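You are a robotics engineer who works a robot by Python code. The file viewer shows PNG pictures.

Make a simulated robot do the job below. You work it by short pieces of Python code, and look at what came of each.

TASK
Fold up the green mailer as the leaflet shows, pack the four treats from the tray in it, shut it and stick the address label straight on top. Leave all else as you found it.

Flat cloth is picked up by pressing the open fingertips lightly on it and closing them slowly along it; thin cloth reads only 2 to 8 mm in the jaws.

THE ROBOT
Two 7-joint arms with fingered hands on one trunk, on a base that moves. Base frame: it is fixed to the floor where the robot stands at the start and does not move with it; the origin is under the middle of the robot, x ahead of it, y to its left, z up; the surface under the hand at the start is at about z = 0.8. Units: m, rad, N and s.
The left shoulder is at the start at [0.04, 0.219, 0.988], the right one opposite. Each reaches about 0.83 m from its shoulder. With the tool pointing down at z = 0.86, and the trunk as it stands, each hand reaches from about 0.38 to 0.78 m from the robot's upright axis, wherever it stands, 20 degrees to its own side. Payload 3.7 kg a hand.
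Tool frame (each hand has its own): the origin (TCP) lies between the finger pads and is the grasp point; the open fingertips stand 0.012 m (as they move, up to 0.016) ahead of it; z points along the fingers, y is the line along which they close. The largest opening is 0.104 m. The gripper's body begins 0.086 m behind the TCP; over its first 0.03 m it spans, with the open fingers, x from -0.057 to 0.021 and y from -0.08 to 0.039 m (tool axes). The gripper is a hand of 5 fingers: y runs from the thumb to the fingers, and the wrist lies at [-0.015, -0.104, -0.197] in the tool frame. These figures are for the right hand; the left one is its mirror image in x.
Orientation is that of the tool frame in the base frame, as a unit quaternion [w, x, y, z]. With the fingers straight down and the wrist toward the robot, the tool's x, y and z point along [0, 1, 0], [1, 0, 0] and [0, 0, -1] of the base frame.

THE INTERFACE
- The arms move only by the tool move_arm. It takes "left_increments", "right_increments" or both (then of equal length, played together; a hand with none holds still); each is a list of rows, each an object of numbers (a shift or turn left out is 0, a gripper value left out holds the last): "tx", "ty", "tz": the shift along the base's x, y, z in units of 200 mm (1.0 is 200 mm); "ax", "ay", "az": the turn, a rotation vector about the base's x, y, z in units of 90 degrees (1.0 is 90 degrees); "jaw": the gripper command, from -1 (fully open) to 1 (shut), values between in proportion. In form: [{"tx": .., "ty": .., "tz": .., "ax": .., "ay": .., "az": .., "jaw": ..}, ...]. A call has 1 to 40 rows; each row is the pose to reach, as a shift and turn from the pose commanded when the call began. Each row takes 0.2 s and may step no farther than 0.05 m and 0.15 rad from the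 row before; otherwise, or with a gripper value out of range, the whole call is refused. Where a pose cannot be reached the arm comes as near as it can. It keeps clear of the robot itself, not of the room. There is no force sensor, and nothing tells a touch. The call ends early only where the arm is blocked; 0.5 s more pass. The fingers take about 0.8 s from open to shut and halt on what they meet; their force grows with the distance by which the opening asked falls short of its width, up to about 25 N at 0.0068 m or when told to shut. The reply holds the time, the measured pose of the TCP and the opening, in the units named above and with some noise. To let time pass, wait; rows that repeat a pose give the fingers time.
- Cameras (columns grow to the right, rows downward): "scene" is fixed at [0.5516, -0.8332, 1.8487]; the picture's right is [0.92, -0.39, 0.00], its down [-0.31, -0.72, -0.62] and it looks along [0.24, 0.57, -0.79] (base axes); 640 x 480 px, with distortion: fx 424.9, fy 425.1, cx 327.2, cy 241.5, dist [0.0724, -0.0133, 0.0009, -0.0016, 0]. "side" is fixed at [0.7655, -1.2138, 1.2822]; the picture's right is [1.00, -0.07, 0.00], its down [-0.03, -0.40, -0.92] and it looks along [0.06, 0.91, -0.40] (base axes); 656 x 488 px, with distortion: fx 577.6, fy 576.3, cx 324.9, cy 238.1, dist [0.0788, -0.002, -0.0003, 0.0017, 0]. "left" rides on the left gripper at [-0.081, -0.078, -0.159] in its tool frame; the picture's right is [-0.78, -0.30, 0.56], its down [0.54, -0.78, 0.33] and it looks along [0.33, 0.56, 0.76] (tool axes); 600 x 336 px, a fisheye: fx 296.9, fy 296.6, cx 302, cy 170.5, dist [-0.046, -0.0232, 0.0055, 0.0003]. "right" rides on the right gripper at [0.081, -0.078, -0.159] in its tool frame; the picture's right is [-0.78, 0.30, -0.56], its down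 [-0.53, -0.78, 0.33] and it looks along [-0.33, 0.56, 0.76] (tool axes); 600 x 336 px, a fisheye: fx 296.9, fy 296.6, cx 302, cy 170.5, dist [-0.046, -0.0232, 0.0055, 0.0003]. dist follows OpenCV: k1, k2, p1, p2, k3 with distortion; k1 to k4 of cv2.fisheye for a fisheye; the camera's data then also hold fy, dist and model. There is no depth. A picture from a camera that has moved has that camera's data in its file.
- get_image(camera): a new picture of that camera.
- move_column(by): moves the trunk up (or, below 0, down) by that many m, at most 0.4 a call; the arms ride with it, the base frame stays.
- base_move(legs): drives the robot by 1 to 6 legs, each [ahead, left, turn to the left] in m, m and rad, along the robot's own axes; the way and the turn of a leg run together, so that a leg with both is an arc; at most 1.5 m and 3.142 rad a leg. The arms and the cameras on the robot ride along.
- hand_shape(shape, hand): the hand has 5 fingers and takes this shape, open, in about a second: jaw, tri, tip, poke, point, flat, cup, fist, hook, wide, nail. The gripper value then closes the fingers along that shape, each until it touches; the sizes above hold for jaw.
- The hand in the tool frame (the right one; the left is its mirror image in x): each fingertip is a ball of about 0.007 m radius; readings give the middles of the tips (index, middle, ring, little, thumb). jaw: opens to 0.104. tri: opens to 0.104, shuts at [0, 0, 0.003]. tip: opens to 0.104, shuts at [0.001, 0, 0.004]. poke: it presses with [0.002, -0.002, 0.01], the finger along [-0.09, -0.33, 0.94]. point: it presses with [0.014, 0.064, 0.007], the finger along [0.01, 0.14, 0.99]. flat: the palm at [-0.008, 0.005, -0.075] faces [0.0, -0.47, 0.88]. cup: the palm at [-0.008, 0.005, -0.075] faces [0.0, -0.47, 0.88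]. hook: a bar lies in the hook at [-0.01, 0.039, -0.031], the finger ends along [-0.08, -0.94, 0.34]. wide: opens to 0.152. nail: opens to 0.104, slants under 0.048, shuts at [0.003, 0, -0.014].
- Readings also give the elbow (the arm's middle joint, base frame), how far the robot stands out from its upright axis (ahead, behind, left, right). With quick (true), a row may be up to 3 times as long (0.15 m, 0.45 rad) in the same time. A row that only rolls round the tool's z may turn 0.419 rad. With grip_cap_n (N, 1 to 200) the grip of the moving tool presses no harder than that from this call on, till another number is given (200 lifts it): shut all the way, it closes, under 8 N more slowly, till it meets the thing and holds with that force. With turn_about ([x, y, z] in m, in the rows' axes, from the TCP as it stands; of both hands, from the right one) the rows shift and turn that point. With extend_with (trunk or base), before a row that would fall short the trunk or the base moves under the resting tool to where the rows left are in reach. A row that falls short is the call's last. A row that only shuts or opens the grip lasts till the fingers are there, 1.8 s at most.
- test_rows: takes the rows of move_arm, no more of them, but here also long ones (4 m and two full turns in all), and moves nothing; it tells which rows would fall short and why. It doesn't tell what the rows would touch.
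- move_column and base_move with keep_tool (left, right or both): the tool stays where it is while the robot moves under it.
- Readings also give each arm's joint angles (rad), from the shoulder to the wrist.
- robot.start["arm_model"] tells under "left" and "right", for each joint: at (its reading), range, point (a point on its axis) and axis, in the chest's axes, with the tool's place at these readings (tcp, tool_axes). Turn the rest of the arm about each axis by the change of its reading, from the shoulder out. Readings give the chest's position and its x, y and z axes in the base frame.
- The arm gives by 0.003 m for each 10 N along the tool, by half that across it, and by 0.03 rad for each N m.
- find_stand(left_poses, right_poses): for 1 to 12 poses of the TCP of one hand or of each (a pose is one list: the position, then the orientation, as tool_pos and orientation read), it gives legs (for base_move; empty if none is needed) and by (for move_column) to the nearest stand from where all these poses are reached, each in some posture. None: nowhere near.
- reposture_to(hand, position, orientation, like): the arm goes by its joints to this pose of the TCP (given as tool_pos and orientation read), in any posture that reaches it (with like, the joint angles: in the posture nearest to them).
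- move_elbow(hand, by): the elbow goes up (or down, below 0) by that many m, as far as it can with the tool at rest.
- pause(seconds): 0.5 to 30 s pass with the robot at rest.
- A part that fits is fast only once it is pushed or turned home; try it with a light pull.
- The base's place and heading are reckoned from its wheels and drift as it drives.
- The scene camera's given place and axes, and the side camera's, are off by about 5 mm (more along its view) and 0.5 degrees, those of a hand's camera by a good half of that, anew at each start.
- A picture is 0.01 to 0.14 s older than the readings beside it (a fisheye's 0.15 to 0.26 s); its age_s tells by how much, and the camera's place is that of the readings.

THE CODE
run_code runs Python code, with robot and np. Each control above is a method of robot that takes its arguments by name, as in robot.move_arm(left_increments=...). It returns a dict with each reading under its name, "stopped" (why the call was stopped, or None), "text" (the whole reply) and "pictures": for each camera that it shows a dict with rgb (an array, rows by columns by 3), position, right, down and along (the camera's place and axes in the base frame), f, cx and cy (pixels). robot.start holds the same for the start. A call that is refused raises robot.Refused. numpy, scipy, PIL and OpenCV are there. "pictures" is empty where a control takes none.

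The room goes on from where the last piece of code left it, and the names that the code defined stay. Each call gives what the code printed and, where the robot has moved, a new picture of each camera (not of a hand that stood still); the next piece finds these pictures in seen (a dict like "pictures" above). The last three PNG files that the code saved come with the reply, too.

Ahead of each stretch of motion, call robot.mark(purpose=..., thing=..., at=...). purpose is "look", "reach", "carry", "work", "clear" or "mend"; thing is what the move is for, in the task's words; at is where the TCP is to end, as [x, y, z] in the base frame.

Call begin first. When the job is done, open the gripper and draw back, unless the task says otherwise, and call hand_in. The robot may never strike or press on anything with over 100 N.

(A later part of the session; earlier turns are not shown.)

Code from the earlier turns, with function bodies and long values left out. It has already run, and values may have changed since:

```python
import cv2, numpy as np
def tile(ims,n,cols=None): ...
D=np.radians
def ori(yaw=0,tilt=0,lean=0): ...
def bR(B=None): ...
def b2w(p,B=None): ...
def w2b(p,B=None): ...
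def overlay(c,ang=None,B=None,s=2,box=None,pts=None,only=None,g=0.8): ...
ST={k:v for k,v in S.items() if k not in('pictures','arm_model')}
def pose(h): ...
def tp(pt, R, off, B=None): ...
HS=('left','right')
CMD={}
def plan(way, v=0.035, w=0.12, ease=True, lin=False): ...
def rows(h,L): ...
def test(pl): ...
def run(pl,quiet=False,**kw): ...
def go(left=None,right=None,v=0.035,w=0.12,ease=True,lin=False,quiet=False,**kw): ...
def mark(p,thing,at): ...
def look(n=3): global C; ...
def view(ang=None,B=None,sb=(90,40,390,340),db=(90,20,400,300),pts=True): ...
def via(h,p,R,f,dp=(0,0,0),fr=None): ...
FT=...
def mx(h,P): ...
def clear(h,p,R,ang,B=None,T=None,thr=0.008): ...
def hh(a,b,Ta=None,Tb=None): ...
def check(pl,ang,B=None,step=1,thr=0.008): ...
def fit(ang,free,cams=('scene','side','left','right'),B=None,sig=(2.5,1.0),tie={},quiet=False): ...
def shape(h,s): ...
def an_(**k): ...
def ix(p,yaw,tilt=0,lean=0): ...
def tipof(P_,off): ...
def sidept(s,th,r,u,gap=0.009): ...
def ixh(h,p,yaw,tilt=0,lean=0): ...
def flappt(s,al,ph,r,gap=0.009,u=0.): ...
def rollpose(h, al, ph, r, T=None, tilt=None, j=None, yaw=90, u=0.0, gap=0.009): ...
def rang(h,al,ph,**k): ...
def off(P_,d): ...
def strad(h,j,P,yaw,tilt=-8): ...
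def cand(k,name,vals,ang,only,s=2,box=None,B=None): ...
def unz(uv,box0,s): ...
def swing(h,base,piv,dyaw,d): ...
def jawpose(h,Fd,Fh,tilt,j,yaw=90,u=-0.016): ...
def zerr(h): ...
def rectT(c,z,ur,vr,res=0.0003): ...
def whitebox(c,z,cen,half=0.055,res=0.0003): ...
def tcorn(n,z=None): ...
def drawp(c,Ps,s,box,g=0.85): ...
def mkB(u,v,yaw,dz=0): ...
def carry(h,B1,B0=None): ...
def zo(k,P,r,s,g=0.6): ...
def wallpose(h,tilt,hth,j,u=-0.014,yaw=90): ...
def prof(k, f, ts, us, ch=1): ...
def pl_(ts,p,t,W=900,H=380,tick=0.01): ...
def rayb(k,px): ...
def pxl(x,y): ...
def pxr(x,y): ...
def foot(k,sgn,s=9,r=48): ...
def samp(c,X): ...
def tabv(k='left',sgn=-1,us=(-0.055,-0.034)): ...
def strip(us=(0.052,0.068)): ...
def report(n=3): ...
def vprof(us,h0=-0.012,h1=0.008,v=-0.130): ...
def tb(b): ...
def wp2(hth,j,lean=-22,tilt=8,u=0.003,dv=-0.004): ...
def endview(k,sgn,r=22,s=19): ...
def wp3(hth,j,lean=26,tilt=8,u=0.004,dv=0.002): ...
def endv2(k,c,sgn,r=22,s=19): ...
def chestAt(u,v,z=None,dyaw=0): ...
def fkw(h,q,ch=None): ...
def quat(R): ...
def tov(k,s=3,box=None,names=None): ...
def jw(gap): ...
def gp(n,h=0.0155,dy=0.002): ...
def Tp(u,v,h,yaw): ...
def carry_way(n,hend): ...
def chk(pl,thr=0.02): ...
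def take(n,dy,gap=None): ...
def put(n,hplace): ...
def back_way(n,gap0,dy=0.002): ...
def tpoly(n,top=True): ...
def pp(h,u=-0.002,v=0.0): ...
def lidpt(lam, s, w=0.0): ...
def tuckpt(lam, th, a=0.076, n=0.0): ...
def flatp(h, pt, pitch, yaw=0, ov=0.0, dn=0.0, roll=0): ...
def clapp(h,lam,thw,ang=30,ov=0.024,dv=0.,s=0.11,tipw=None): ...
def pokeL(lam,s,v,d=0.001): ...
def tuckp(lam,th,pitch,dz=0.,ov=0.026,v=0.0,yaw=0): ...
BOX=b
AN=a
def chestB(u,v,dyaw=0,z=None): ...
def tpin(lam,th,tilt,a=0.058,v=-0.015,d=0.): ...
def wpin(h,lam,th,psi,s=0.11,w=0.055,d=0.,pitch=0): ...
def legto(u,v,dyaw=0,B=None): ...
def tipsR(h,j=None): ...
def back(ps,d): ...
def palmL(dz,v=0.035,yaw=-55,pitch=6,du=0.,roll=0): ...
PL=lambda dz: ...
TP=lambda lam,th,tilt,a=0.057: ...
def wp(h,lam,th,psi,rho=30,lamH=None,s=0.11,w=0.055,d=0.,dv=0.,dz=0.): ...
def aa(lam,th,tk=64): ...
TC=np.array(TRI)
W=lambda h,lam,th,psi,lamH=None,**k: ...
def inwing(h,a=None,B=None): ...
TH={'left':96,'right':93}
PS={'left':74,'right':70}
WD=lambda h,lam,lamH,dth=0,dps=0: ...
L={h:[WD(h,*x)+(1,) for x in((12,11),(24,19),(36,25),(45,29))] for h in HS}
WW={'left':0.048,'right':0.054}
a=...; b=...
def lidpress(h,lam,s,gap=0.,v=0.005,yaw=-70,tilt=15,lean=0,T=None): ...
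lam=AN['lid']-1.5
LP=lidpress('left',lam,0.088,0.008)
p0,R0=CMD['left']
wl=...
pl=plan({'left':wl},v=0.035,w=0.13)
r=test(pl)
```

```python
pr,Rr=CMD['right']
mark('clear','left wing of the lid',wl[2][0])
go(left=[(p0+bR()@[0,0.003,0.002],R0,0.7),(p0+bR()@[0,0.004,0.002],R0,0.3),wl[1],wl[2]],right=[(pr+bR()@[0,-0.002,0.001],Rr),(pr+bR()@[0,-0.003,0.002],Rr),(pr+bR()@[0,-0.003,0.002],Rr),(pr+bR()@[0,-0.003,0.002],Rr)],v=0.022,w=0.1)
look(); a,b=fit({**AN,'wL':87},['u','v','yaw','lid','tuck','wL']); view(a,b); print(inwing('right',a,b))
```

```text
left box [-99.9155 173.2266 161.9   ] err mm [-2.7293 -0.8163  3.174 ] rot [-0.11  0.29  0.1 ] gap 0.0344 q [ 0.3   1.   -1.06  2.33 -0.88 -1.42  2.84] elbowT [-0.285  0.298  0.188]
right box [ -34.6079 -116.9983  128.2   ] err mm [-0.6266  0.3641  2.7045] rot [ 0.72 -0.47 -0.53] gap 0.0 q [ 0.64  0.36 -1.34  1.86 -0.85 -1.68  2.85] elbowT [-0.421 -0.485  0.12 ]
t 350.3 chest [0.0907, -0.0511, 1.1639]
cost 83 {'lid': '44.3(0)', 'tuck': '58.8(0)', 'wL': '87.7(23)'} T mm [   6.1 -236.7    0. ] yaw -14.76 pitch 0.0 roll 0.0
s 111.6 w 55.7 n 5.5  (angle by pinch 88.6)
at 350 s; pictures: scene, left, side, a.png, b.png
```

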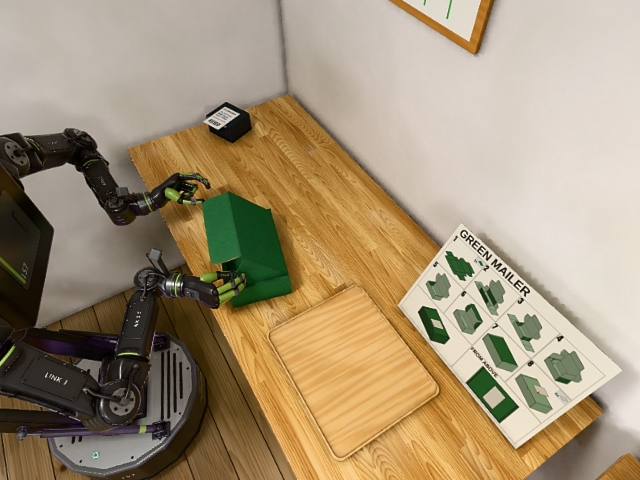

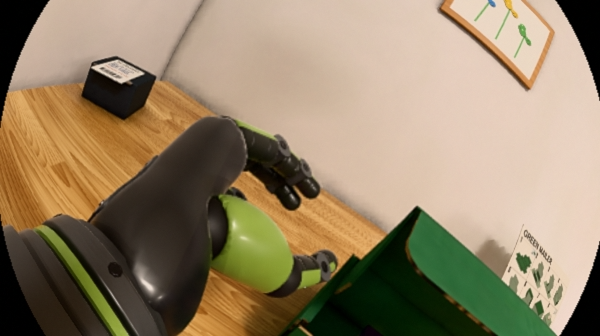

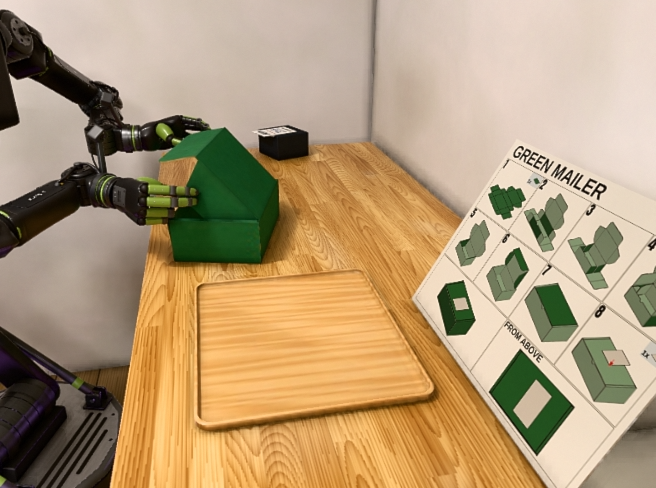

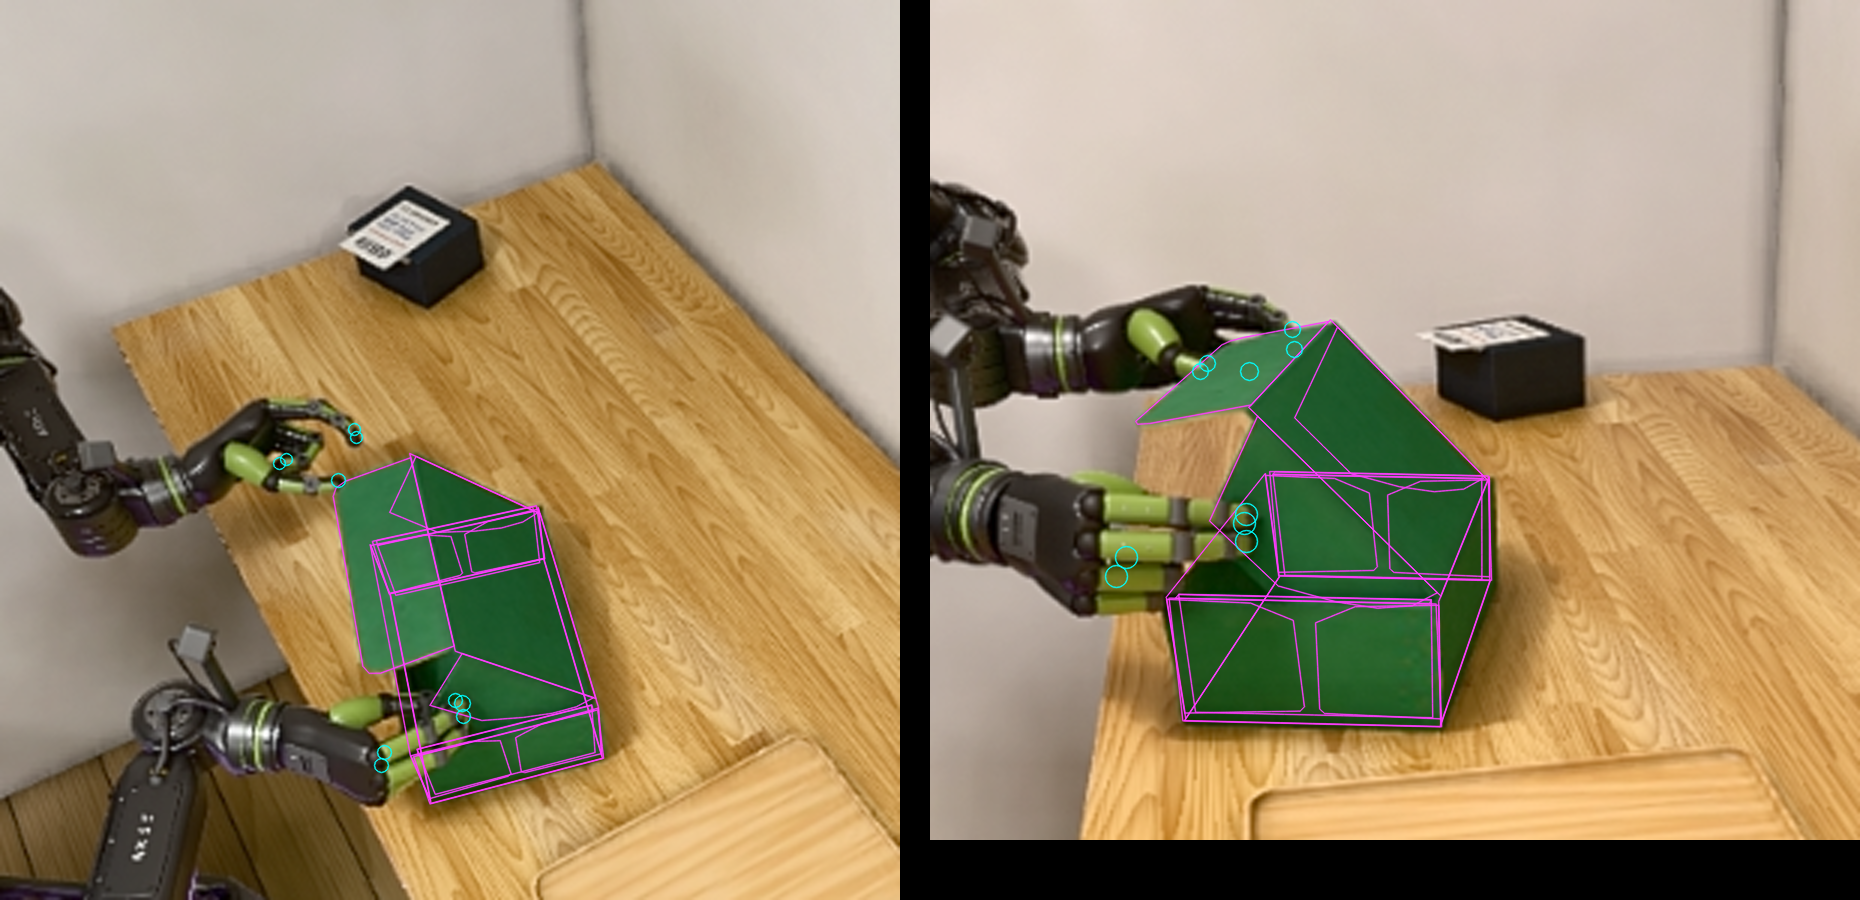

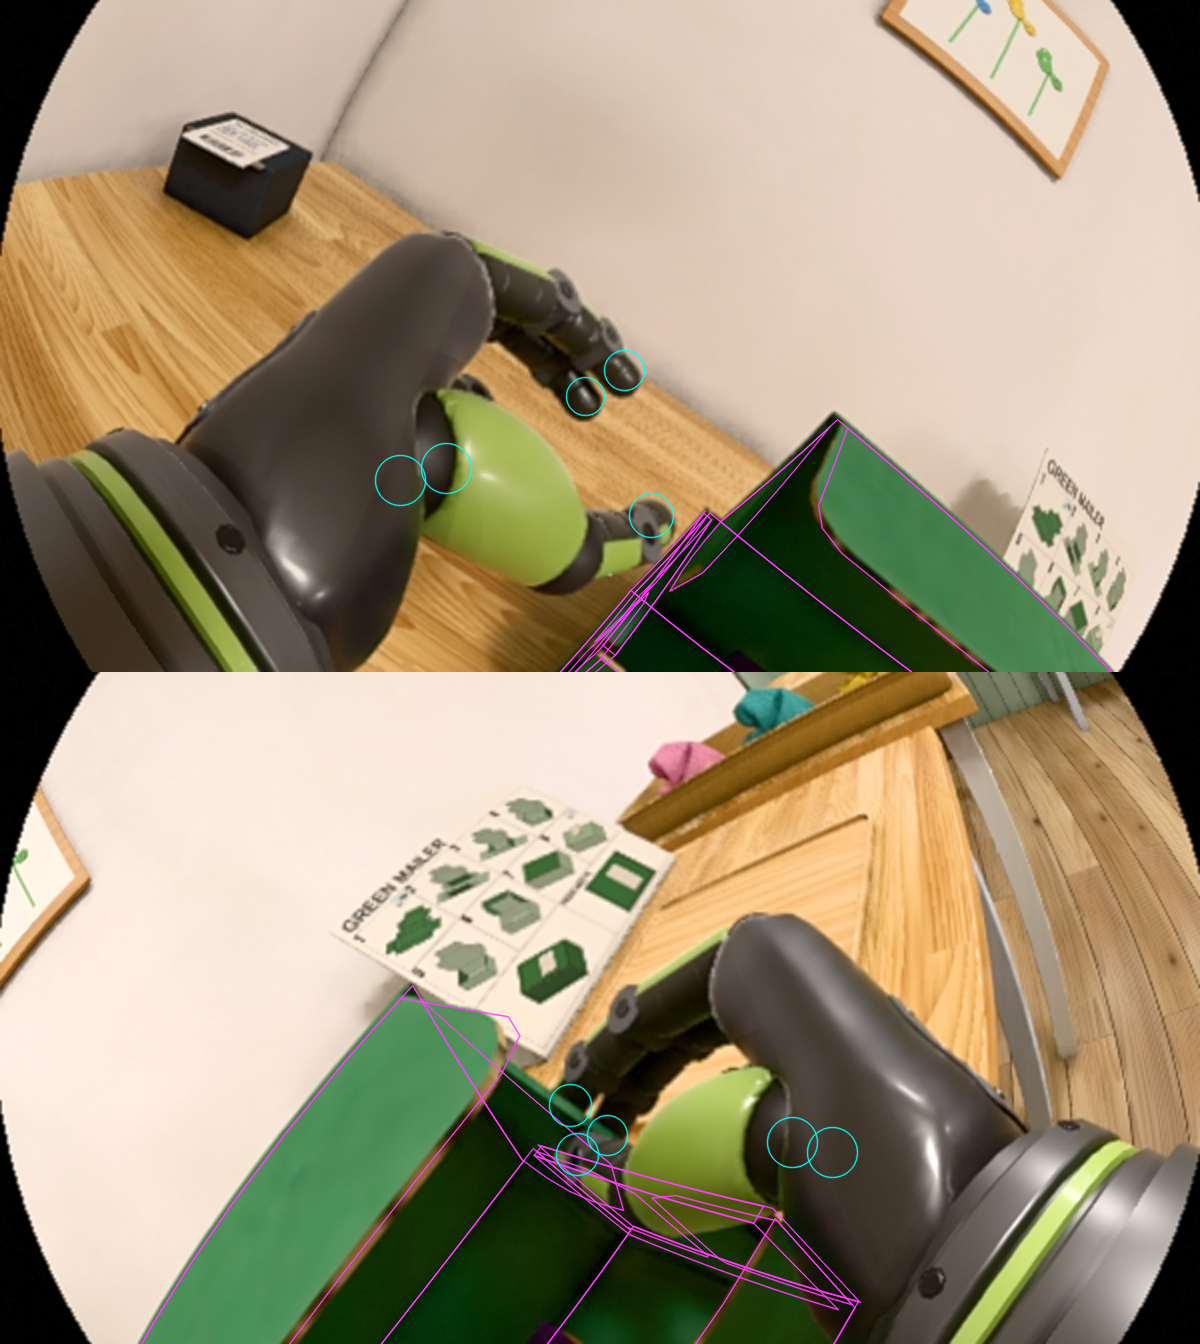

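```python
BOX.update(b); AN.update(a); AN['wL']=AN['wR']=88
lam=AN['lid']-1.5
LP=lidpress('left',lam,0.090,0.001)
wl=[(b2w([-0.085,0.17,0.215]),via('left',*LP,0.38)[1],0.7),(b2w([-0.025,0.10,0.25]),via('left',*LP,0.78)[1],0.95),(LP[0]+bR()@[0.014,0.014,0.04],LP[1],0.97),(LP[0]+bR()@[0.005,0.0,0.009],LP[1],0.97),LP+(0.97,)]
pl=plan({'left':wl},v=0.033,w=0.135)
check(pl,AN,thr=0.02,step=2); r=test(pl)
if 'every row' in r['text']:
    mark('reach','top of the lid',LP[0]); run(pl)
    look(); a,b=fit(AN,['u','v','yaw','lid','tuck']); view(a,b)
```

```text
0 wrist/wrist 163  l:[]
2 cam/cam 194  l:[]
4 cam/cam 217  l:[]
6 th/cam 225  l:[]
8 th/cam 222  l:[]
10 f0/cam 214  l:[]
12 f0/cam 209  l:[]
14 f0/th 184  l:[]
16 f0/th 140  l:[]
18 f0/th 106  l:['lid-th 0']
TEST 19 rows: every row is in reach
left fingertips at the last pose, as now bent (base frame): [[0.668, -0.119, 0.966], [0.686, -0.115, 0.966], [0.69, -0.067, 1.015], [0.7, -0.062, 1.022], [0.665, -0.069, 0.954]]
left box [ 32.9676  -4.2381 165.9   ] err mm [ 1.2985 -1.7987  4.226 ] rot [ 0.06 -0.49  0.25] gap 0.0002 q [ 1.93  0.49 -2.32  1.4  -0.11  0.44  1.87] elbowT [-0.127  0.115  0.453]
right box [ -37.0903 -119.8606  127.5   ] err mm [-1.9572  1.6509  2.0045] rot [ 0.75 -0.32 -0.47] gap 0.0 q [ 0.62  0.35 -1.33  1.86 -0.86 -1.67  2.84] elbowT [-0.423 -0.487  0.12 ]
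t 355.2 chest [0.0939, -0.0509, 1.1666]
cost 114 {'lid': '45.6(0)', 'tuck': '60.9(0)'} T mm [   6.6 -233.7    0. ] yaw -15.01 pitch 0.0 roll 0.0
at 355 s; pictures: scene, left, side, a.png, b.png
```

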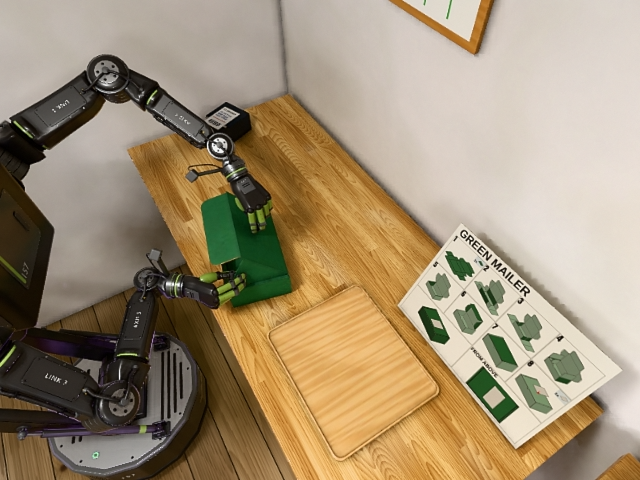

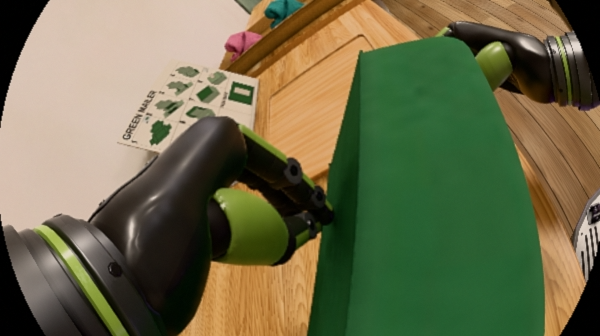

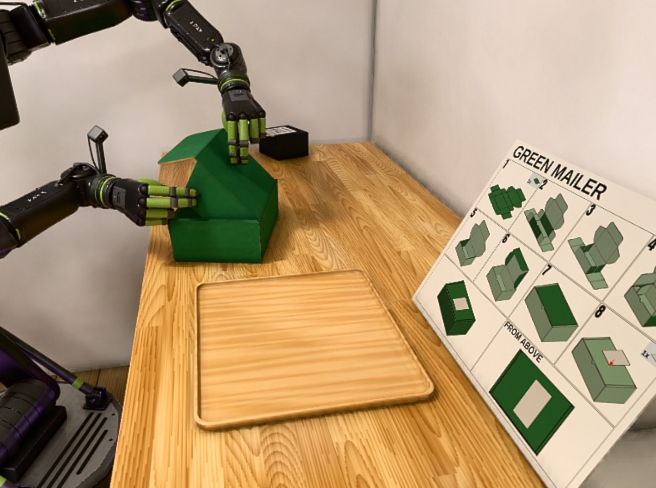

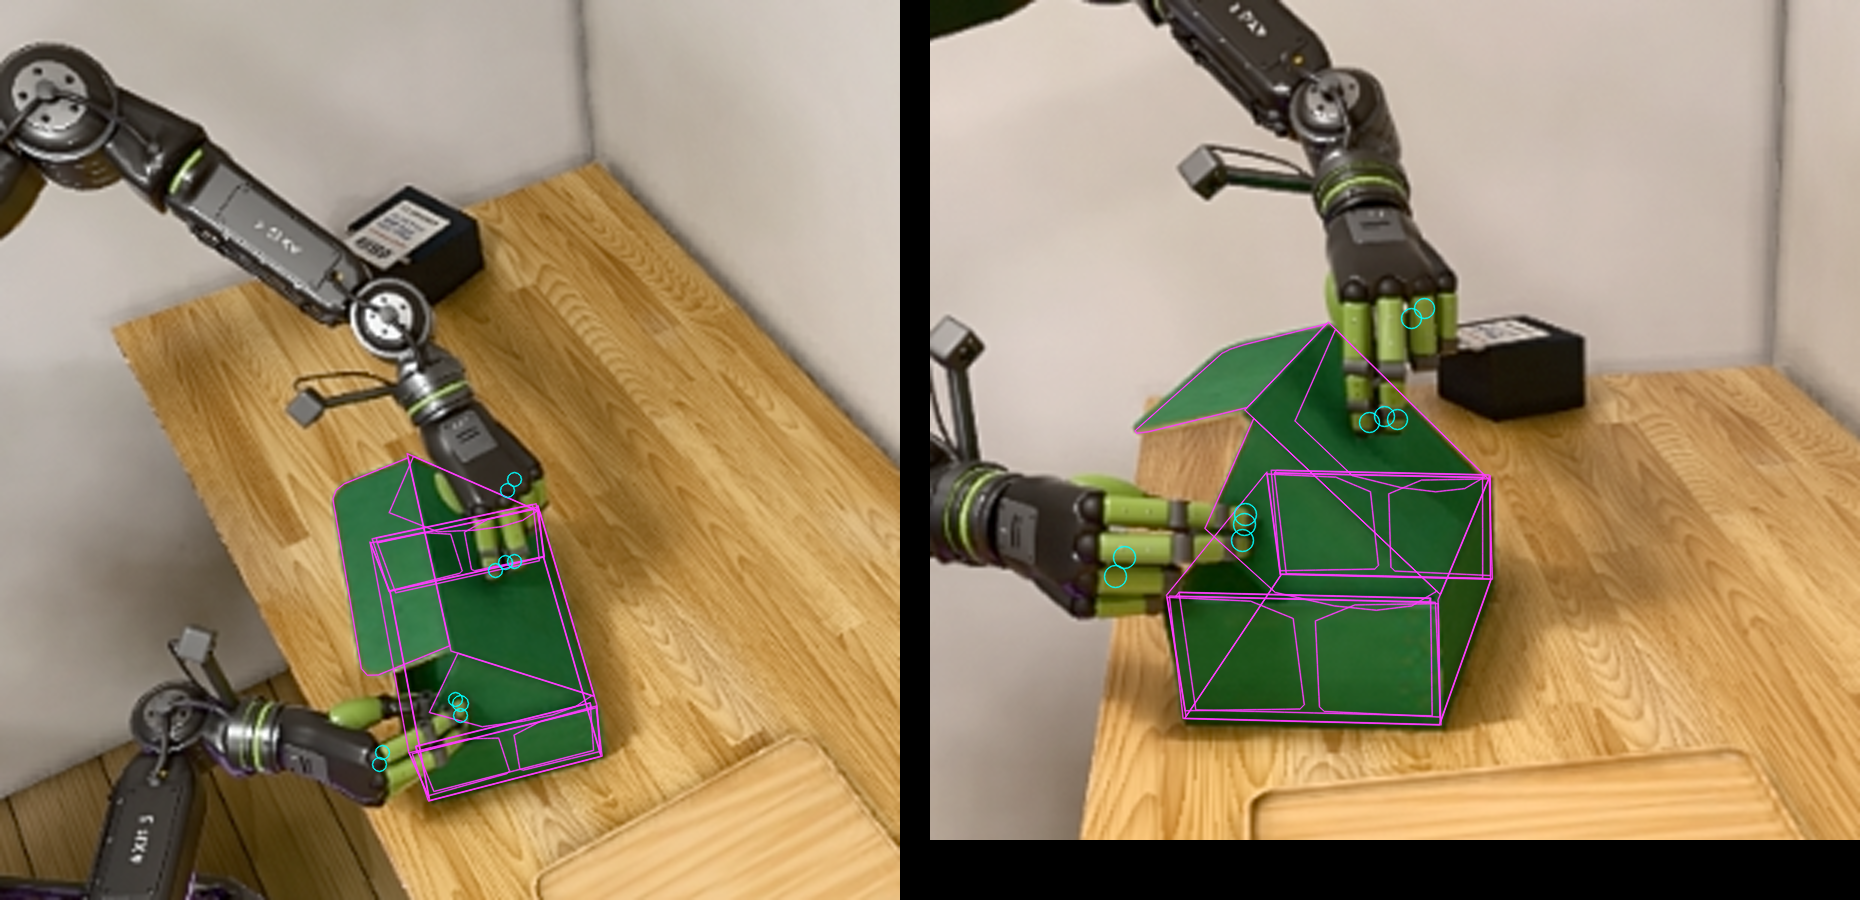

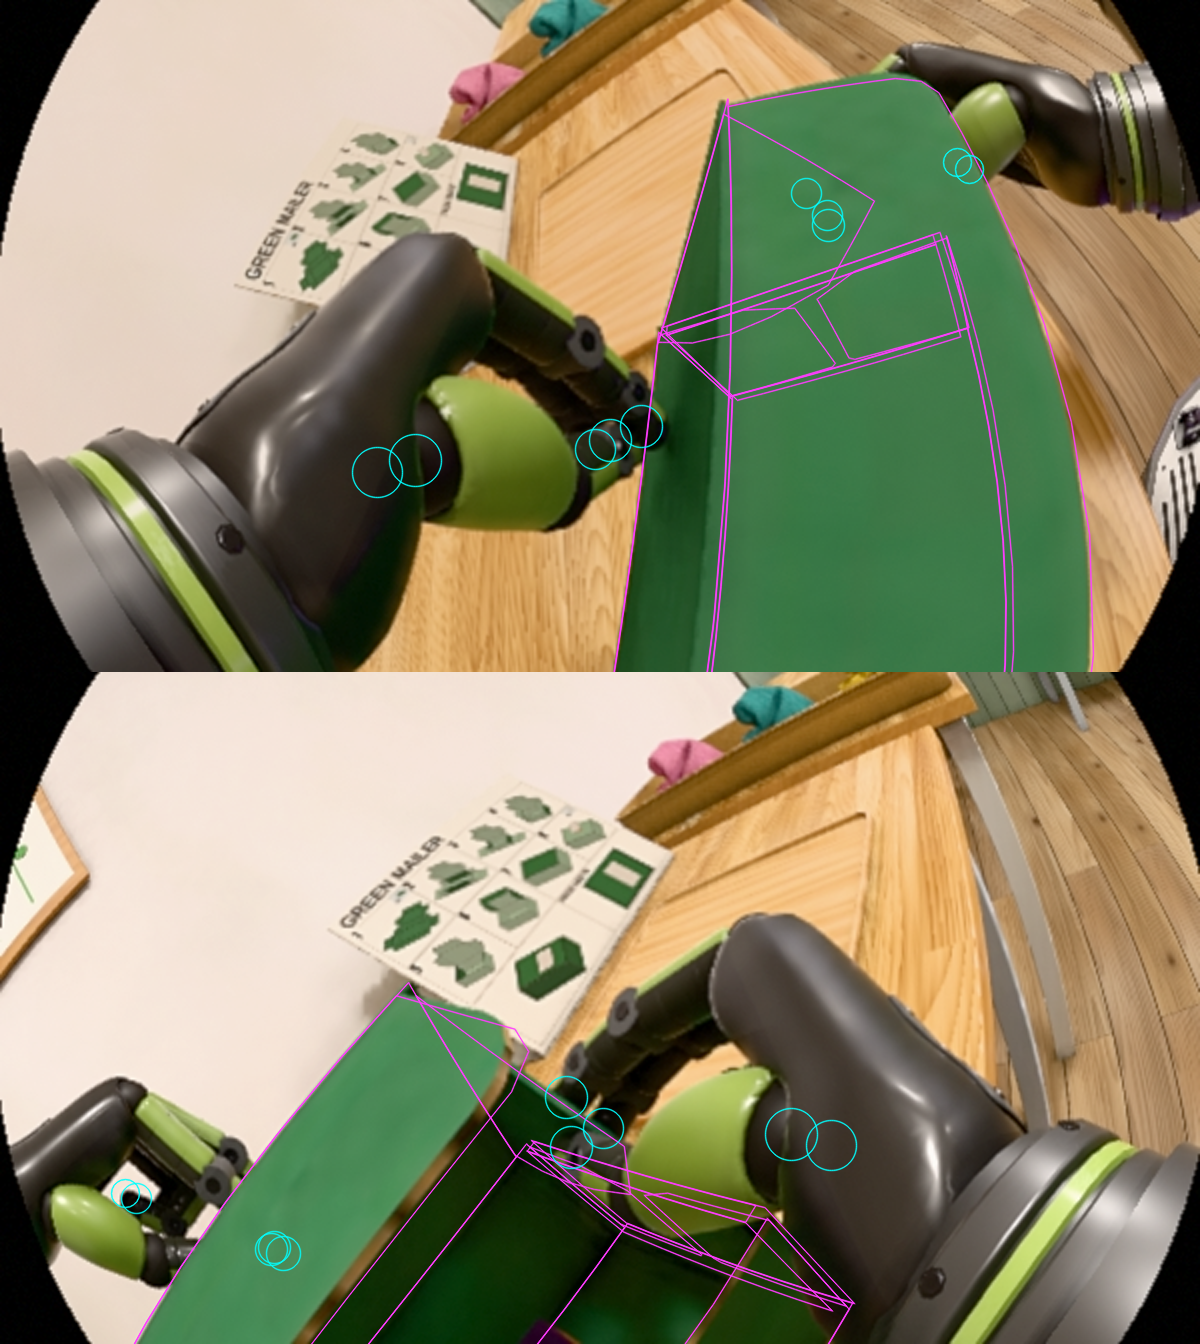

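```python
BOX.update(b); AN.update(a); AN['tuck']=59
def tuckflat(lam,th,a=0.052,pitch=25,pen=0.,v=-0.012,du=0,dz=0):
    q=tuckpt(lam,th,a,0.009-pen); return flatp('right',[q[0]+du,v,q[1]+dz],pitch)
lam=AN['lid']-1.5
RP=tuckflat(lam,59,pitch=22,du=-0.02,dz=0.035)
p0,R0=CMD['right']
wr=[(p0+bR()@[0,-0.001,0.002],R0,0.7),(p0+bR()@[0,-0.002,0.002],R0,0.3),(back((p0,R0),0.03)[0]+bR()@[0,-0.006,0.006],R0,0.15),(back((p0,R0),0.07)[0]+bR()@[0,-0.03,0.02],via('right',*RP,0.12)[1],0.0),
    (b2w([-0.17,-0.11,0.19]),via('right',*RP,0.55)[1],-0.5),RP+(-0.9,)]
print(w2b(RP[0]))
pl=plan({'right':wr},v=0.03,w=0.135)
check(pl,AN,thr=0.02); r=test(pl)
FTT=np.array(FT)
for x in((44,59,22),(48,75,24),(54,90,24),(60,101,22),(63,105,20),(66,105,20)):
    ps=tuckflat(x[0],x[1],pitch=x[2]); pl_=lidpress('left',x[0],0.085)
    print(x,(tuckpt(x[0],x[1])*1000).round(1),clear('right',*ps,aa(x[0],88,x[1]),None,FTT,0.014),hh(pl_,ps,TC,FTT))
```

```text
[-0.2047 -0.0006  0.2011]
0 f0/th 102  r:['F-f3 19', 'eFR-f3 20', 'wR-th -0', 'oR-f3 18', 'sR-f3 20']
1 f0/th 100  r:['wR-th 6']
2 f0/th 125  r:['wR-th 10']
3 f0/th 154  r:[]
4 f0/th 174  r:[]
5 f0/th 186  r:[]
6 f0/f0 192  r:[]
7 f0/f0 188  r:[] IK0.020
8 f0/f0 181  r:[] IK0.037
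9 f0/f0 174  r:[] IK0.043
10 f0/f0 167  r:[] IK0.038
11 f0/f0 160  r:[] IK0.025
12 cam/f0 151  r:[] IK0.007
13 cam/f0 129  r:[]
14 cam/f0 107  r:[] IK0.021
15 cam/f0 88  r:[] IK0.053
16 cam/f0 81  r:[] IK0.067
TEST 17 rows: right hand would fall short: row 8, 9, 10, 11, 12, 13, 14, 15, 16, 17 (row 8: joint 4 at its end (1 is at the shoulder); short by 0.009 m and 0.052 rad; another posture of the arm reaches the last pose; with extend_with the robot looks for a place from which the rows are in reach)
right fingertips at the last pose, as now bent (base frame): [[0.444, -0.051, 1.001], [0.44, -0.068, 1.0], [0.423, -0.083, 1.067], [0.421, -0.095, 1.072], [0.429, -0.058, 0.999]]
(44, 59, 22) [-102.  182.] ['tuck-f1 0'] cam/th 68
(48, 75, 24) [-99.4 149.7] ['tuck-f1 0'] cam/th 84
(54, 90, 24) [-90.9 116.6] ['tuck-f1 0'] f0/f1 86
(60, 101, 22) [-80.1  92.1] ['tuck-f1 0'] f0/f1 79
(63, 105, 20) [-75.2  82.3] ['tuck-f1 0'] f0/f1 76
(66, 105, 20) [-74.9  74. ] ['F-f1 8', 'tuck-f1 0'] f0/f1 77
at 355 s; pictures: scene, side
```

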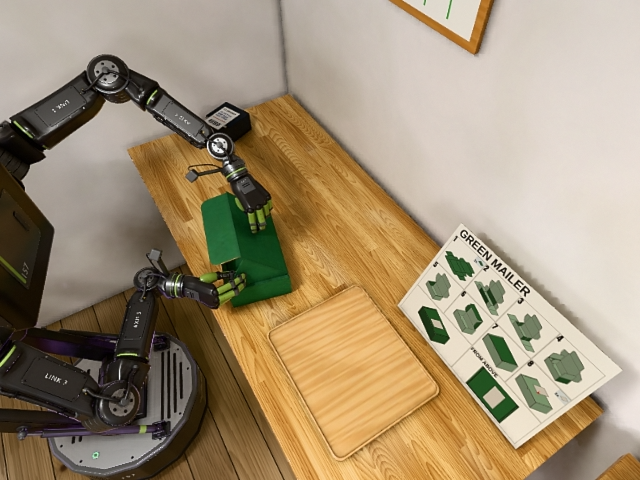

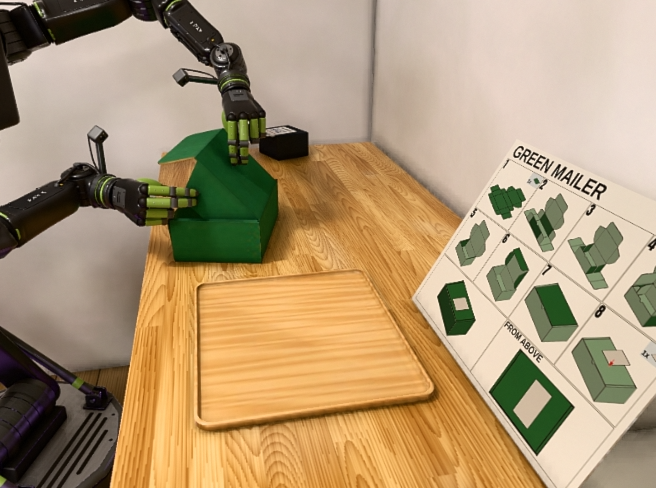

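```python
JP=-0.15; TPo=tipsR('right',JP); print(TPo)
def tuckpush(lam,th,a=0.052,tilt=25,pen=0.,v=-0.012,du=0,dz=0,yaw=0):
    q=tuckpt(lam,th,a,0.0085-pen); return tp([q[0]+du,v,q[1]+dz],ori(yaw,tilt),TPo[:2].mean(0))
PP=[(44,59,25),(48,75,30),(54,90,37),(60,101,43),(63,105,45),(66,105,45)]
for x in PP:
    ps=tuckpush(x[0],x[1],tilt=x[2]); pl_=lidpress('left',x[0],0.085)
    print(x,(tuckpt(x[0],x[1])*1000).round(1),clear('right',*ps,aa(x[0],88,x[1]),None,TPo,0.014),hh(pl_,ps,TC,TPo))
RP=tuckpush(lam,59,dz=0.012)
wr=[(p0+bR()@[0,-0.001,0.002],R0,0.7),(p0+bR()@[0,-0.002,0.002],R0,0.3),(back((p0,R0),0.032)[0]+bR()@[0,-0.008,0.006],R0,0.15),(b2w([-0.085,-0.175,0.165]),via('right',*RP,0.15)[1],0.1),
    (b2w([-0.085,-0.17,0.225]),via('right',*RP,0.5)[1],0.0),(b2w([-0.105,-0.08,0.235]),via('right',*RP,0.85)[1],JP),RP+(JP,)]
pl=plan({'right':wr},v=0.03,w=0.135)
check(pl,AN,thr=0.02); r=test(pl)
r=robot.test_rows(right_increments=rows('right',pl['right']+[tuckpush(x[0],x[1],tilt=x[2])+(JP,) for x in PP])); print(r['text'][:600])
```

```text
[[ 0.009   0.0379  0.0034]
 [-0.009   0.0379  0.004 ]
 [-0.025  -0.007  -0.055 ]
 [-0.037  -0.008  -0.061 ]
 [ 0.     -0.0383  0.0024]]
(44, 59, 25) [-102.  182.] ['tuck-f1 -1'] cam/palm 66
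(48, 75, 30) [-99.4 149.7] ['tuck-f1 -1'] cam/palm 80
(54, 90, 37) [-90.9 116.6] ['tuck-f1 -1'] th/f0 84
(60, 101, 43) [-80.1  92.1] ['tuck-f1 -1'] f0/f1 79
(63, 105, 45) [-75.2  82.3] ['tuck-f1 -1'] f0/f1 76
(66, 105, 45) [-74.9  74. ] ['F-f1 8', 'tuck-f1 -1'] f0/f1 75
0 f0/th 101  r:['F-f3 19', 'eFR-f3 20', 'wR-th -0', 'oR-f3 18', 'sR-f3 20']
1 f0/th 101  r:['wR-th 5']
2 f0/th 127  r:['wR-th 9']
3 f0/th 153  r:[]
4 f0/th 160  r:[]
5 f0/th 162  r:[]
6 f0/th 163  r:[]
7 f0/th 165  r:[]
8 f0/f0 164  r:[]
9 f0/f0 150  r:[]
10 f0/f0 129  r:[]
11 palm/f0 108  r:[]
12 palm/f0 93  r:[]
13 palm/f0 84  r:[]
14 cam/palm 71  r:[]
15 cam/palm 61  r:['tuck-f1 11']
TEST 16 rows: every row is in reach
right fingertips at the last pose, as now bent (base frame): [[0.531, -0.073, 0.996], [0.527, -0.089, 0.995], [0.489, -0.102, 1.053], [0.485, -0.114, 1.058], [0.517, -0.08, 0.99]]
every row is in reach
right fingertips at the last pose, as now bent (base frame): [[0.538, -0.074, 0.878], [0.535, -0.09, 0.877], [0.48, -0.101, 0.919], [0.475, -0.113, 0.922], [0.528, -0.081, 0.868]]
at 355 s; pictures: scene, side
```

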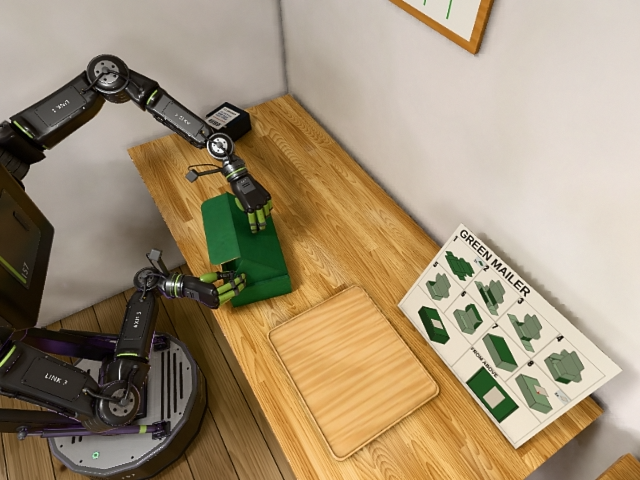

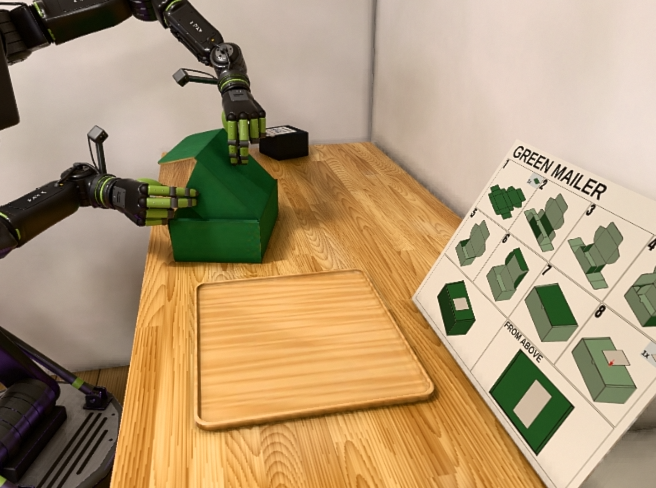

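```python
mark('clear','right wing of the lid',wr[3][0])
go(right=wr[:4],v=0.022,w=0.1)
look(); a,b=fit(AN,['u','v','yaw','lid','tuck']); view(a,b)
```

```text
left box [ 31.4243  -6.2197 162.4   ] err mm [-0.5096 -0.8971  0.726 ] rot [-0.01 -0.17  0.09] gap 0.0002 q [ 1.94  0.49 -2.32  1.4  -0.11  0.44  1.87] elbowT [-0.128  0.116  0.453]
right box [ -86.2754 -175.5719  165.9   ] err mm [-1.2754 -0.5719  0.9   ] rot [ 0.56  0.06 -0.25] gap 0.0451 q [ 0.48  0.59 -1.17  2.25 -0.82 -1.6   2.46] elbowT [-0.49  -0.537  0.123]
t 357.3 chest [0.0925, -0.0521, 1.1646]
cost 115 {'lid': '40.3(0)', 'tuck': '61.1(0)'} T mm [  -3.8 -236.2    0. ] yaw -12.78 pitch 0.0 roll 0.0
at 357 s; pictures: scene, right, side, a.png, b.png
```

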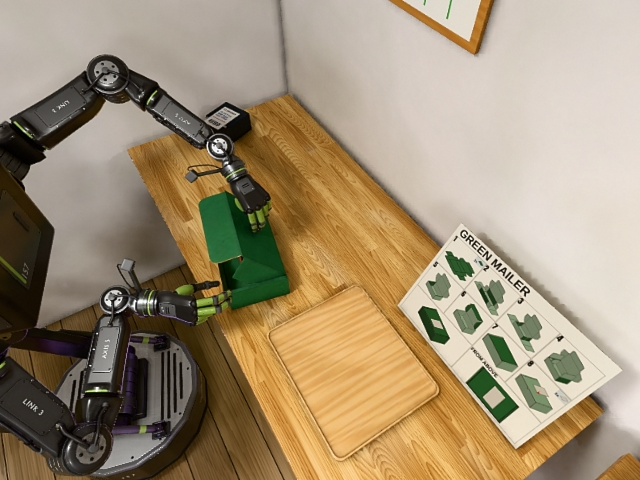

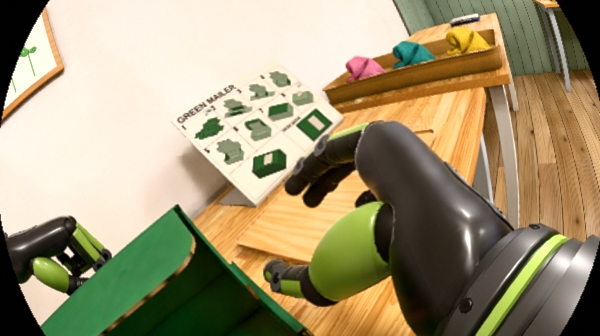

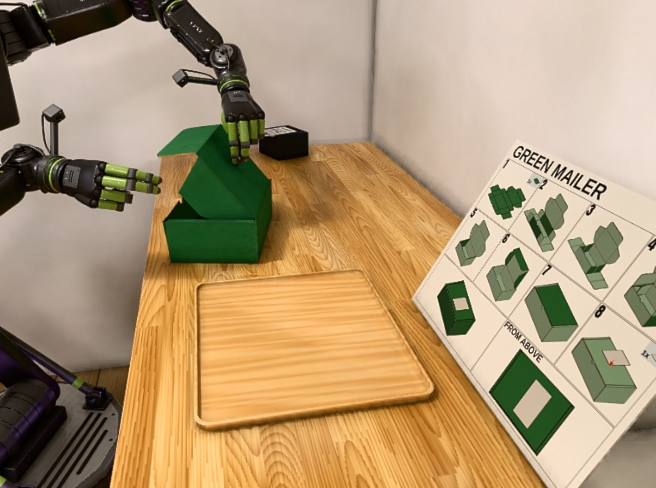

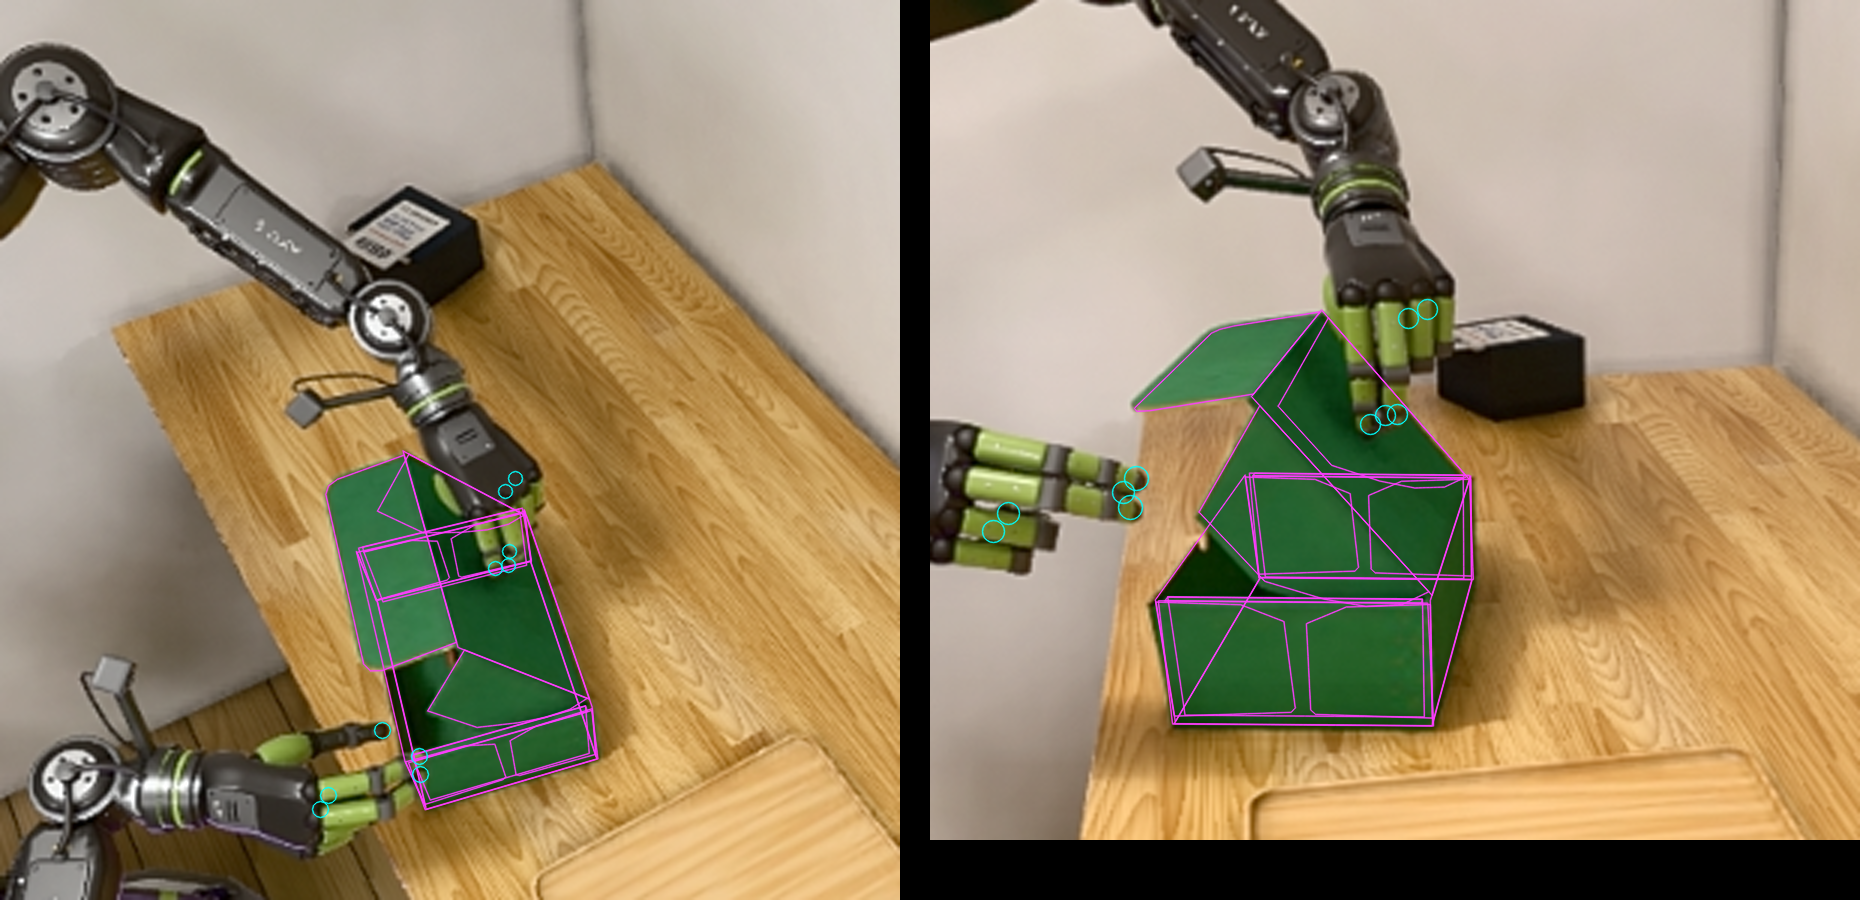

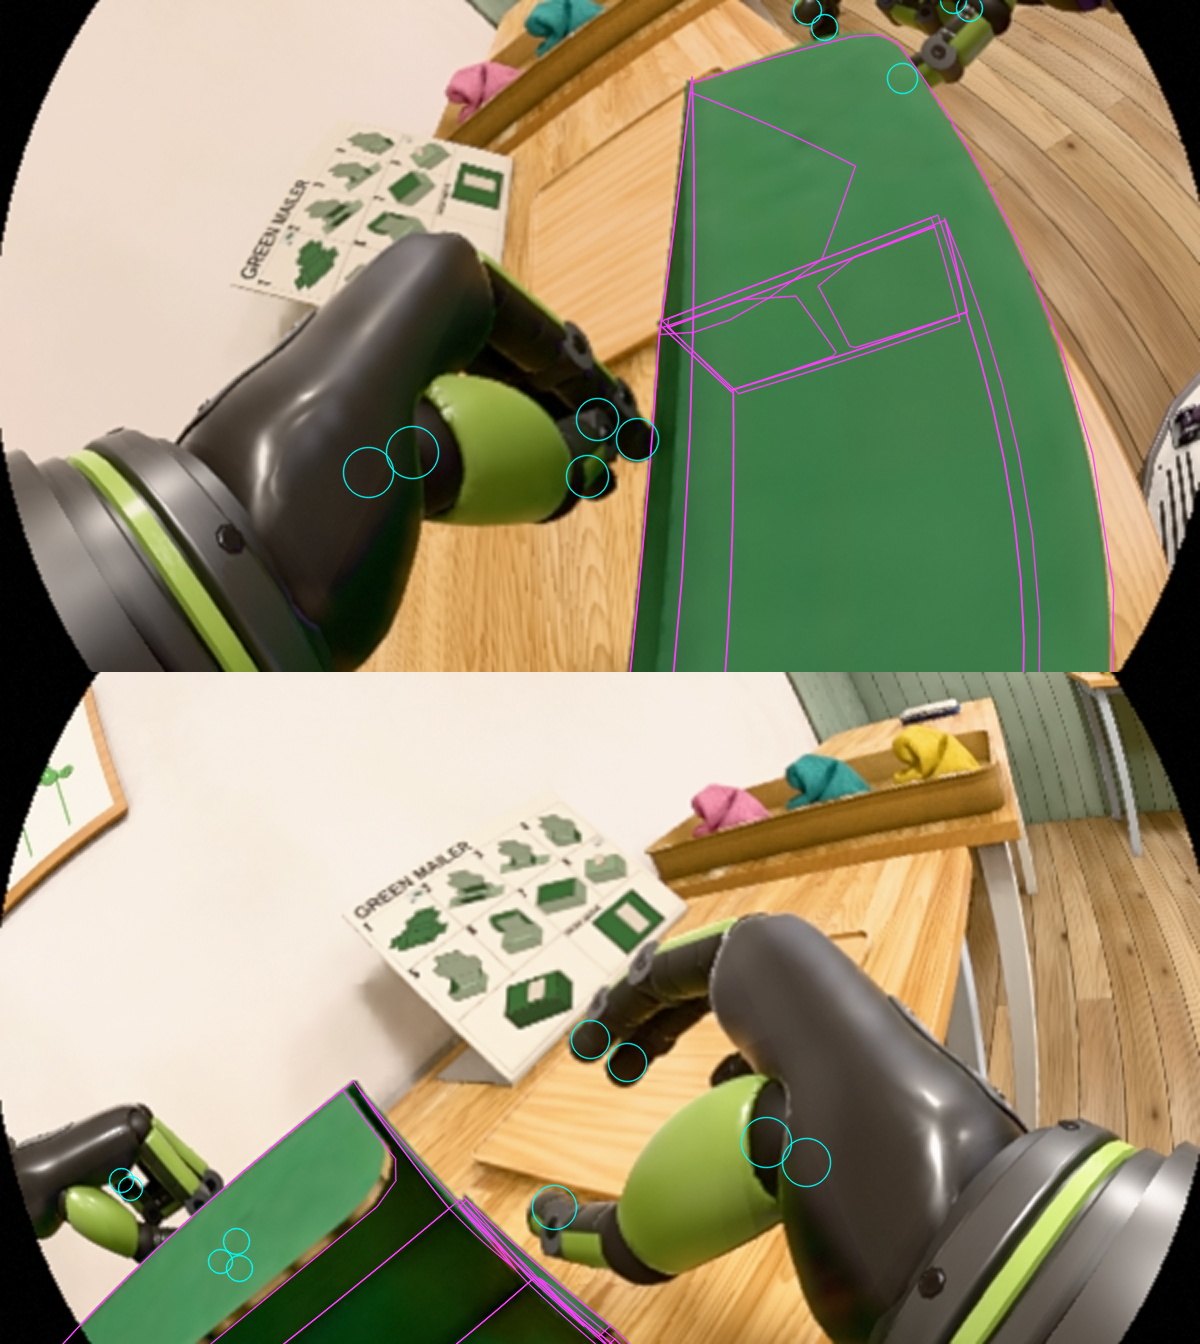

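```python
BOX.update(b); AN.update(a); lam=AN['lid']-1.5
print(np.array(ST['left_fingertips']),clear('left',*pose('left'),AN,None,None,0.02))
RP=tuckpush(lam,60,dz=0.006)
wr=[(b2w([-0.08,-0.175,0.225]),via('right',*RP,0.42)[1],0.0),(b2w([-0.10,-0.085,0.245]),via('right',*RP,0.82)[1],JP),(RP[0]+bR()@[0,-0.008,0.015],RP[1],JP),RP+(JP,)]
pl=plan({'right':wr},v=0.03,w=0.135)
check(pl,AN,thr=0.02); r=test(pl)
bad=[i for i,x in enumerate(pl['right'][:-2]) if clear('right',x[0],x[1],AN,None,tipsR('right',x[2]),0.012)]
if 'every row' in r['text'] and not bad:
    mark('reach','tuck flap',RP[0]); run(pl)
    look(); a,b=fit(AN,['u','v','yaw','lid','tuck']); view(a,b)
```

```text
[[-0.0081 -0.0007  0.0017]
 [ 0.0109 -0.0058 -0.0035]
 [ 0.0243 -0.0039 -0.0645]
 [ 0.0374 -0.0052 -0.0702]
 [ 0.0007  0.0105 -0.0034]] ['lid-f0 0']
0 f0/th 162  r:[]
1 f0/th 165  r:[]
2 f0/th 168  r:[]
3 f0/th 172  r:[]
4 f0/f0 173  r:[]
5 f0/f0 159  r:[]
6 palm/f0 137  r:[]
7 palm/f0 115  r:[]
8 palm/f0 99  r:[]
9 palm/f0 86  r:[]
10 cam/f0 71  r:['tuck-f1 19']
11 cam/palm 67  r:['tuck-f1 6']
TEST 12 rows: every row is in reach
right fingertips at the last pose, as now bent (base frame): [[0.555, -0.084, 1.014], [0.553, -0.101, 1.013], [0.493, -0.113, 1.052], [0.489, -0.124, 1.057], [0.498, -0.088, 0.988]]
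left box [ 40.4955  -2.2882 162.7   ] err mm [-0.782  -0.3935  1.026 ] rot [-0.02 -0.17  0.09] gap 0.0002 q [ 1.94  0.49 -2.32  1.41 -0.11  0.44  1.87] elbowT [-0.128  0.118  0.452]
right box [-105.525  -10.247  203.1  ] err mm [0.1957 1.753  0.6831] rot [ 0.13 -0.1  -0.29] gap 0.0587 q [ 1.15  0.2  -1.32  2.2   0.14 -1.95  1.35] elbowT [-0.305 -0.473  0.241]
t 360.4 chest [0.0936, -0.0502, 1.1649]
cost 121 {'lid': '40.3(0)', 'tuck': '60.0(0)'} T mm [  -5.  -235.9    0. ] yaw -12.42 pitch 0.0 roll 0.0
at 360 s; pictures: scene, right, side, a.png, b.png
```

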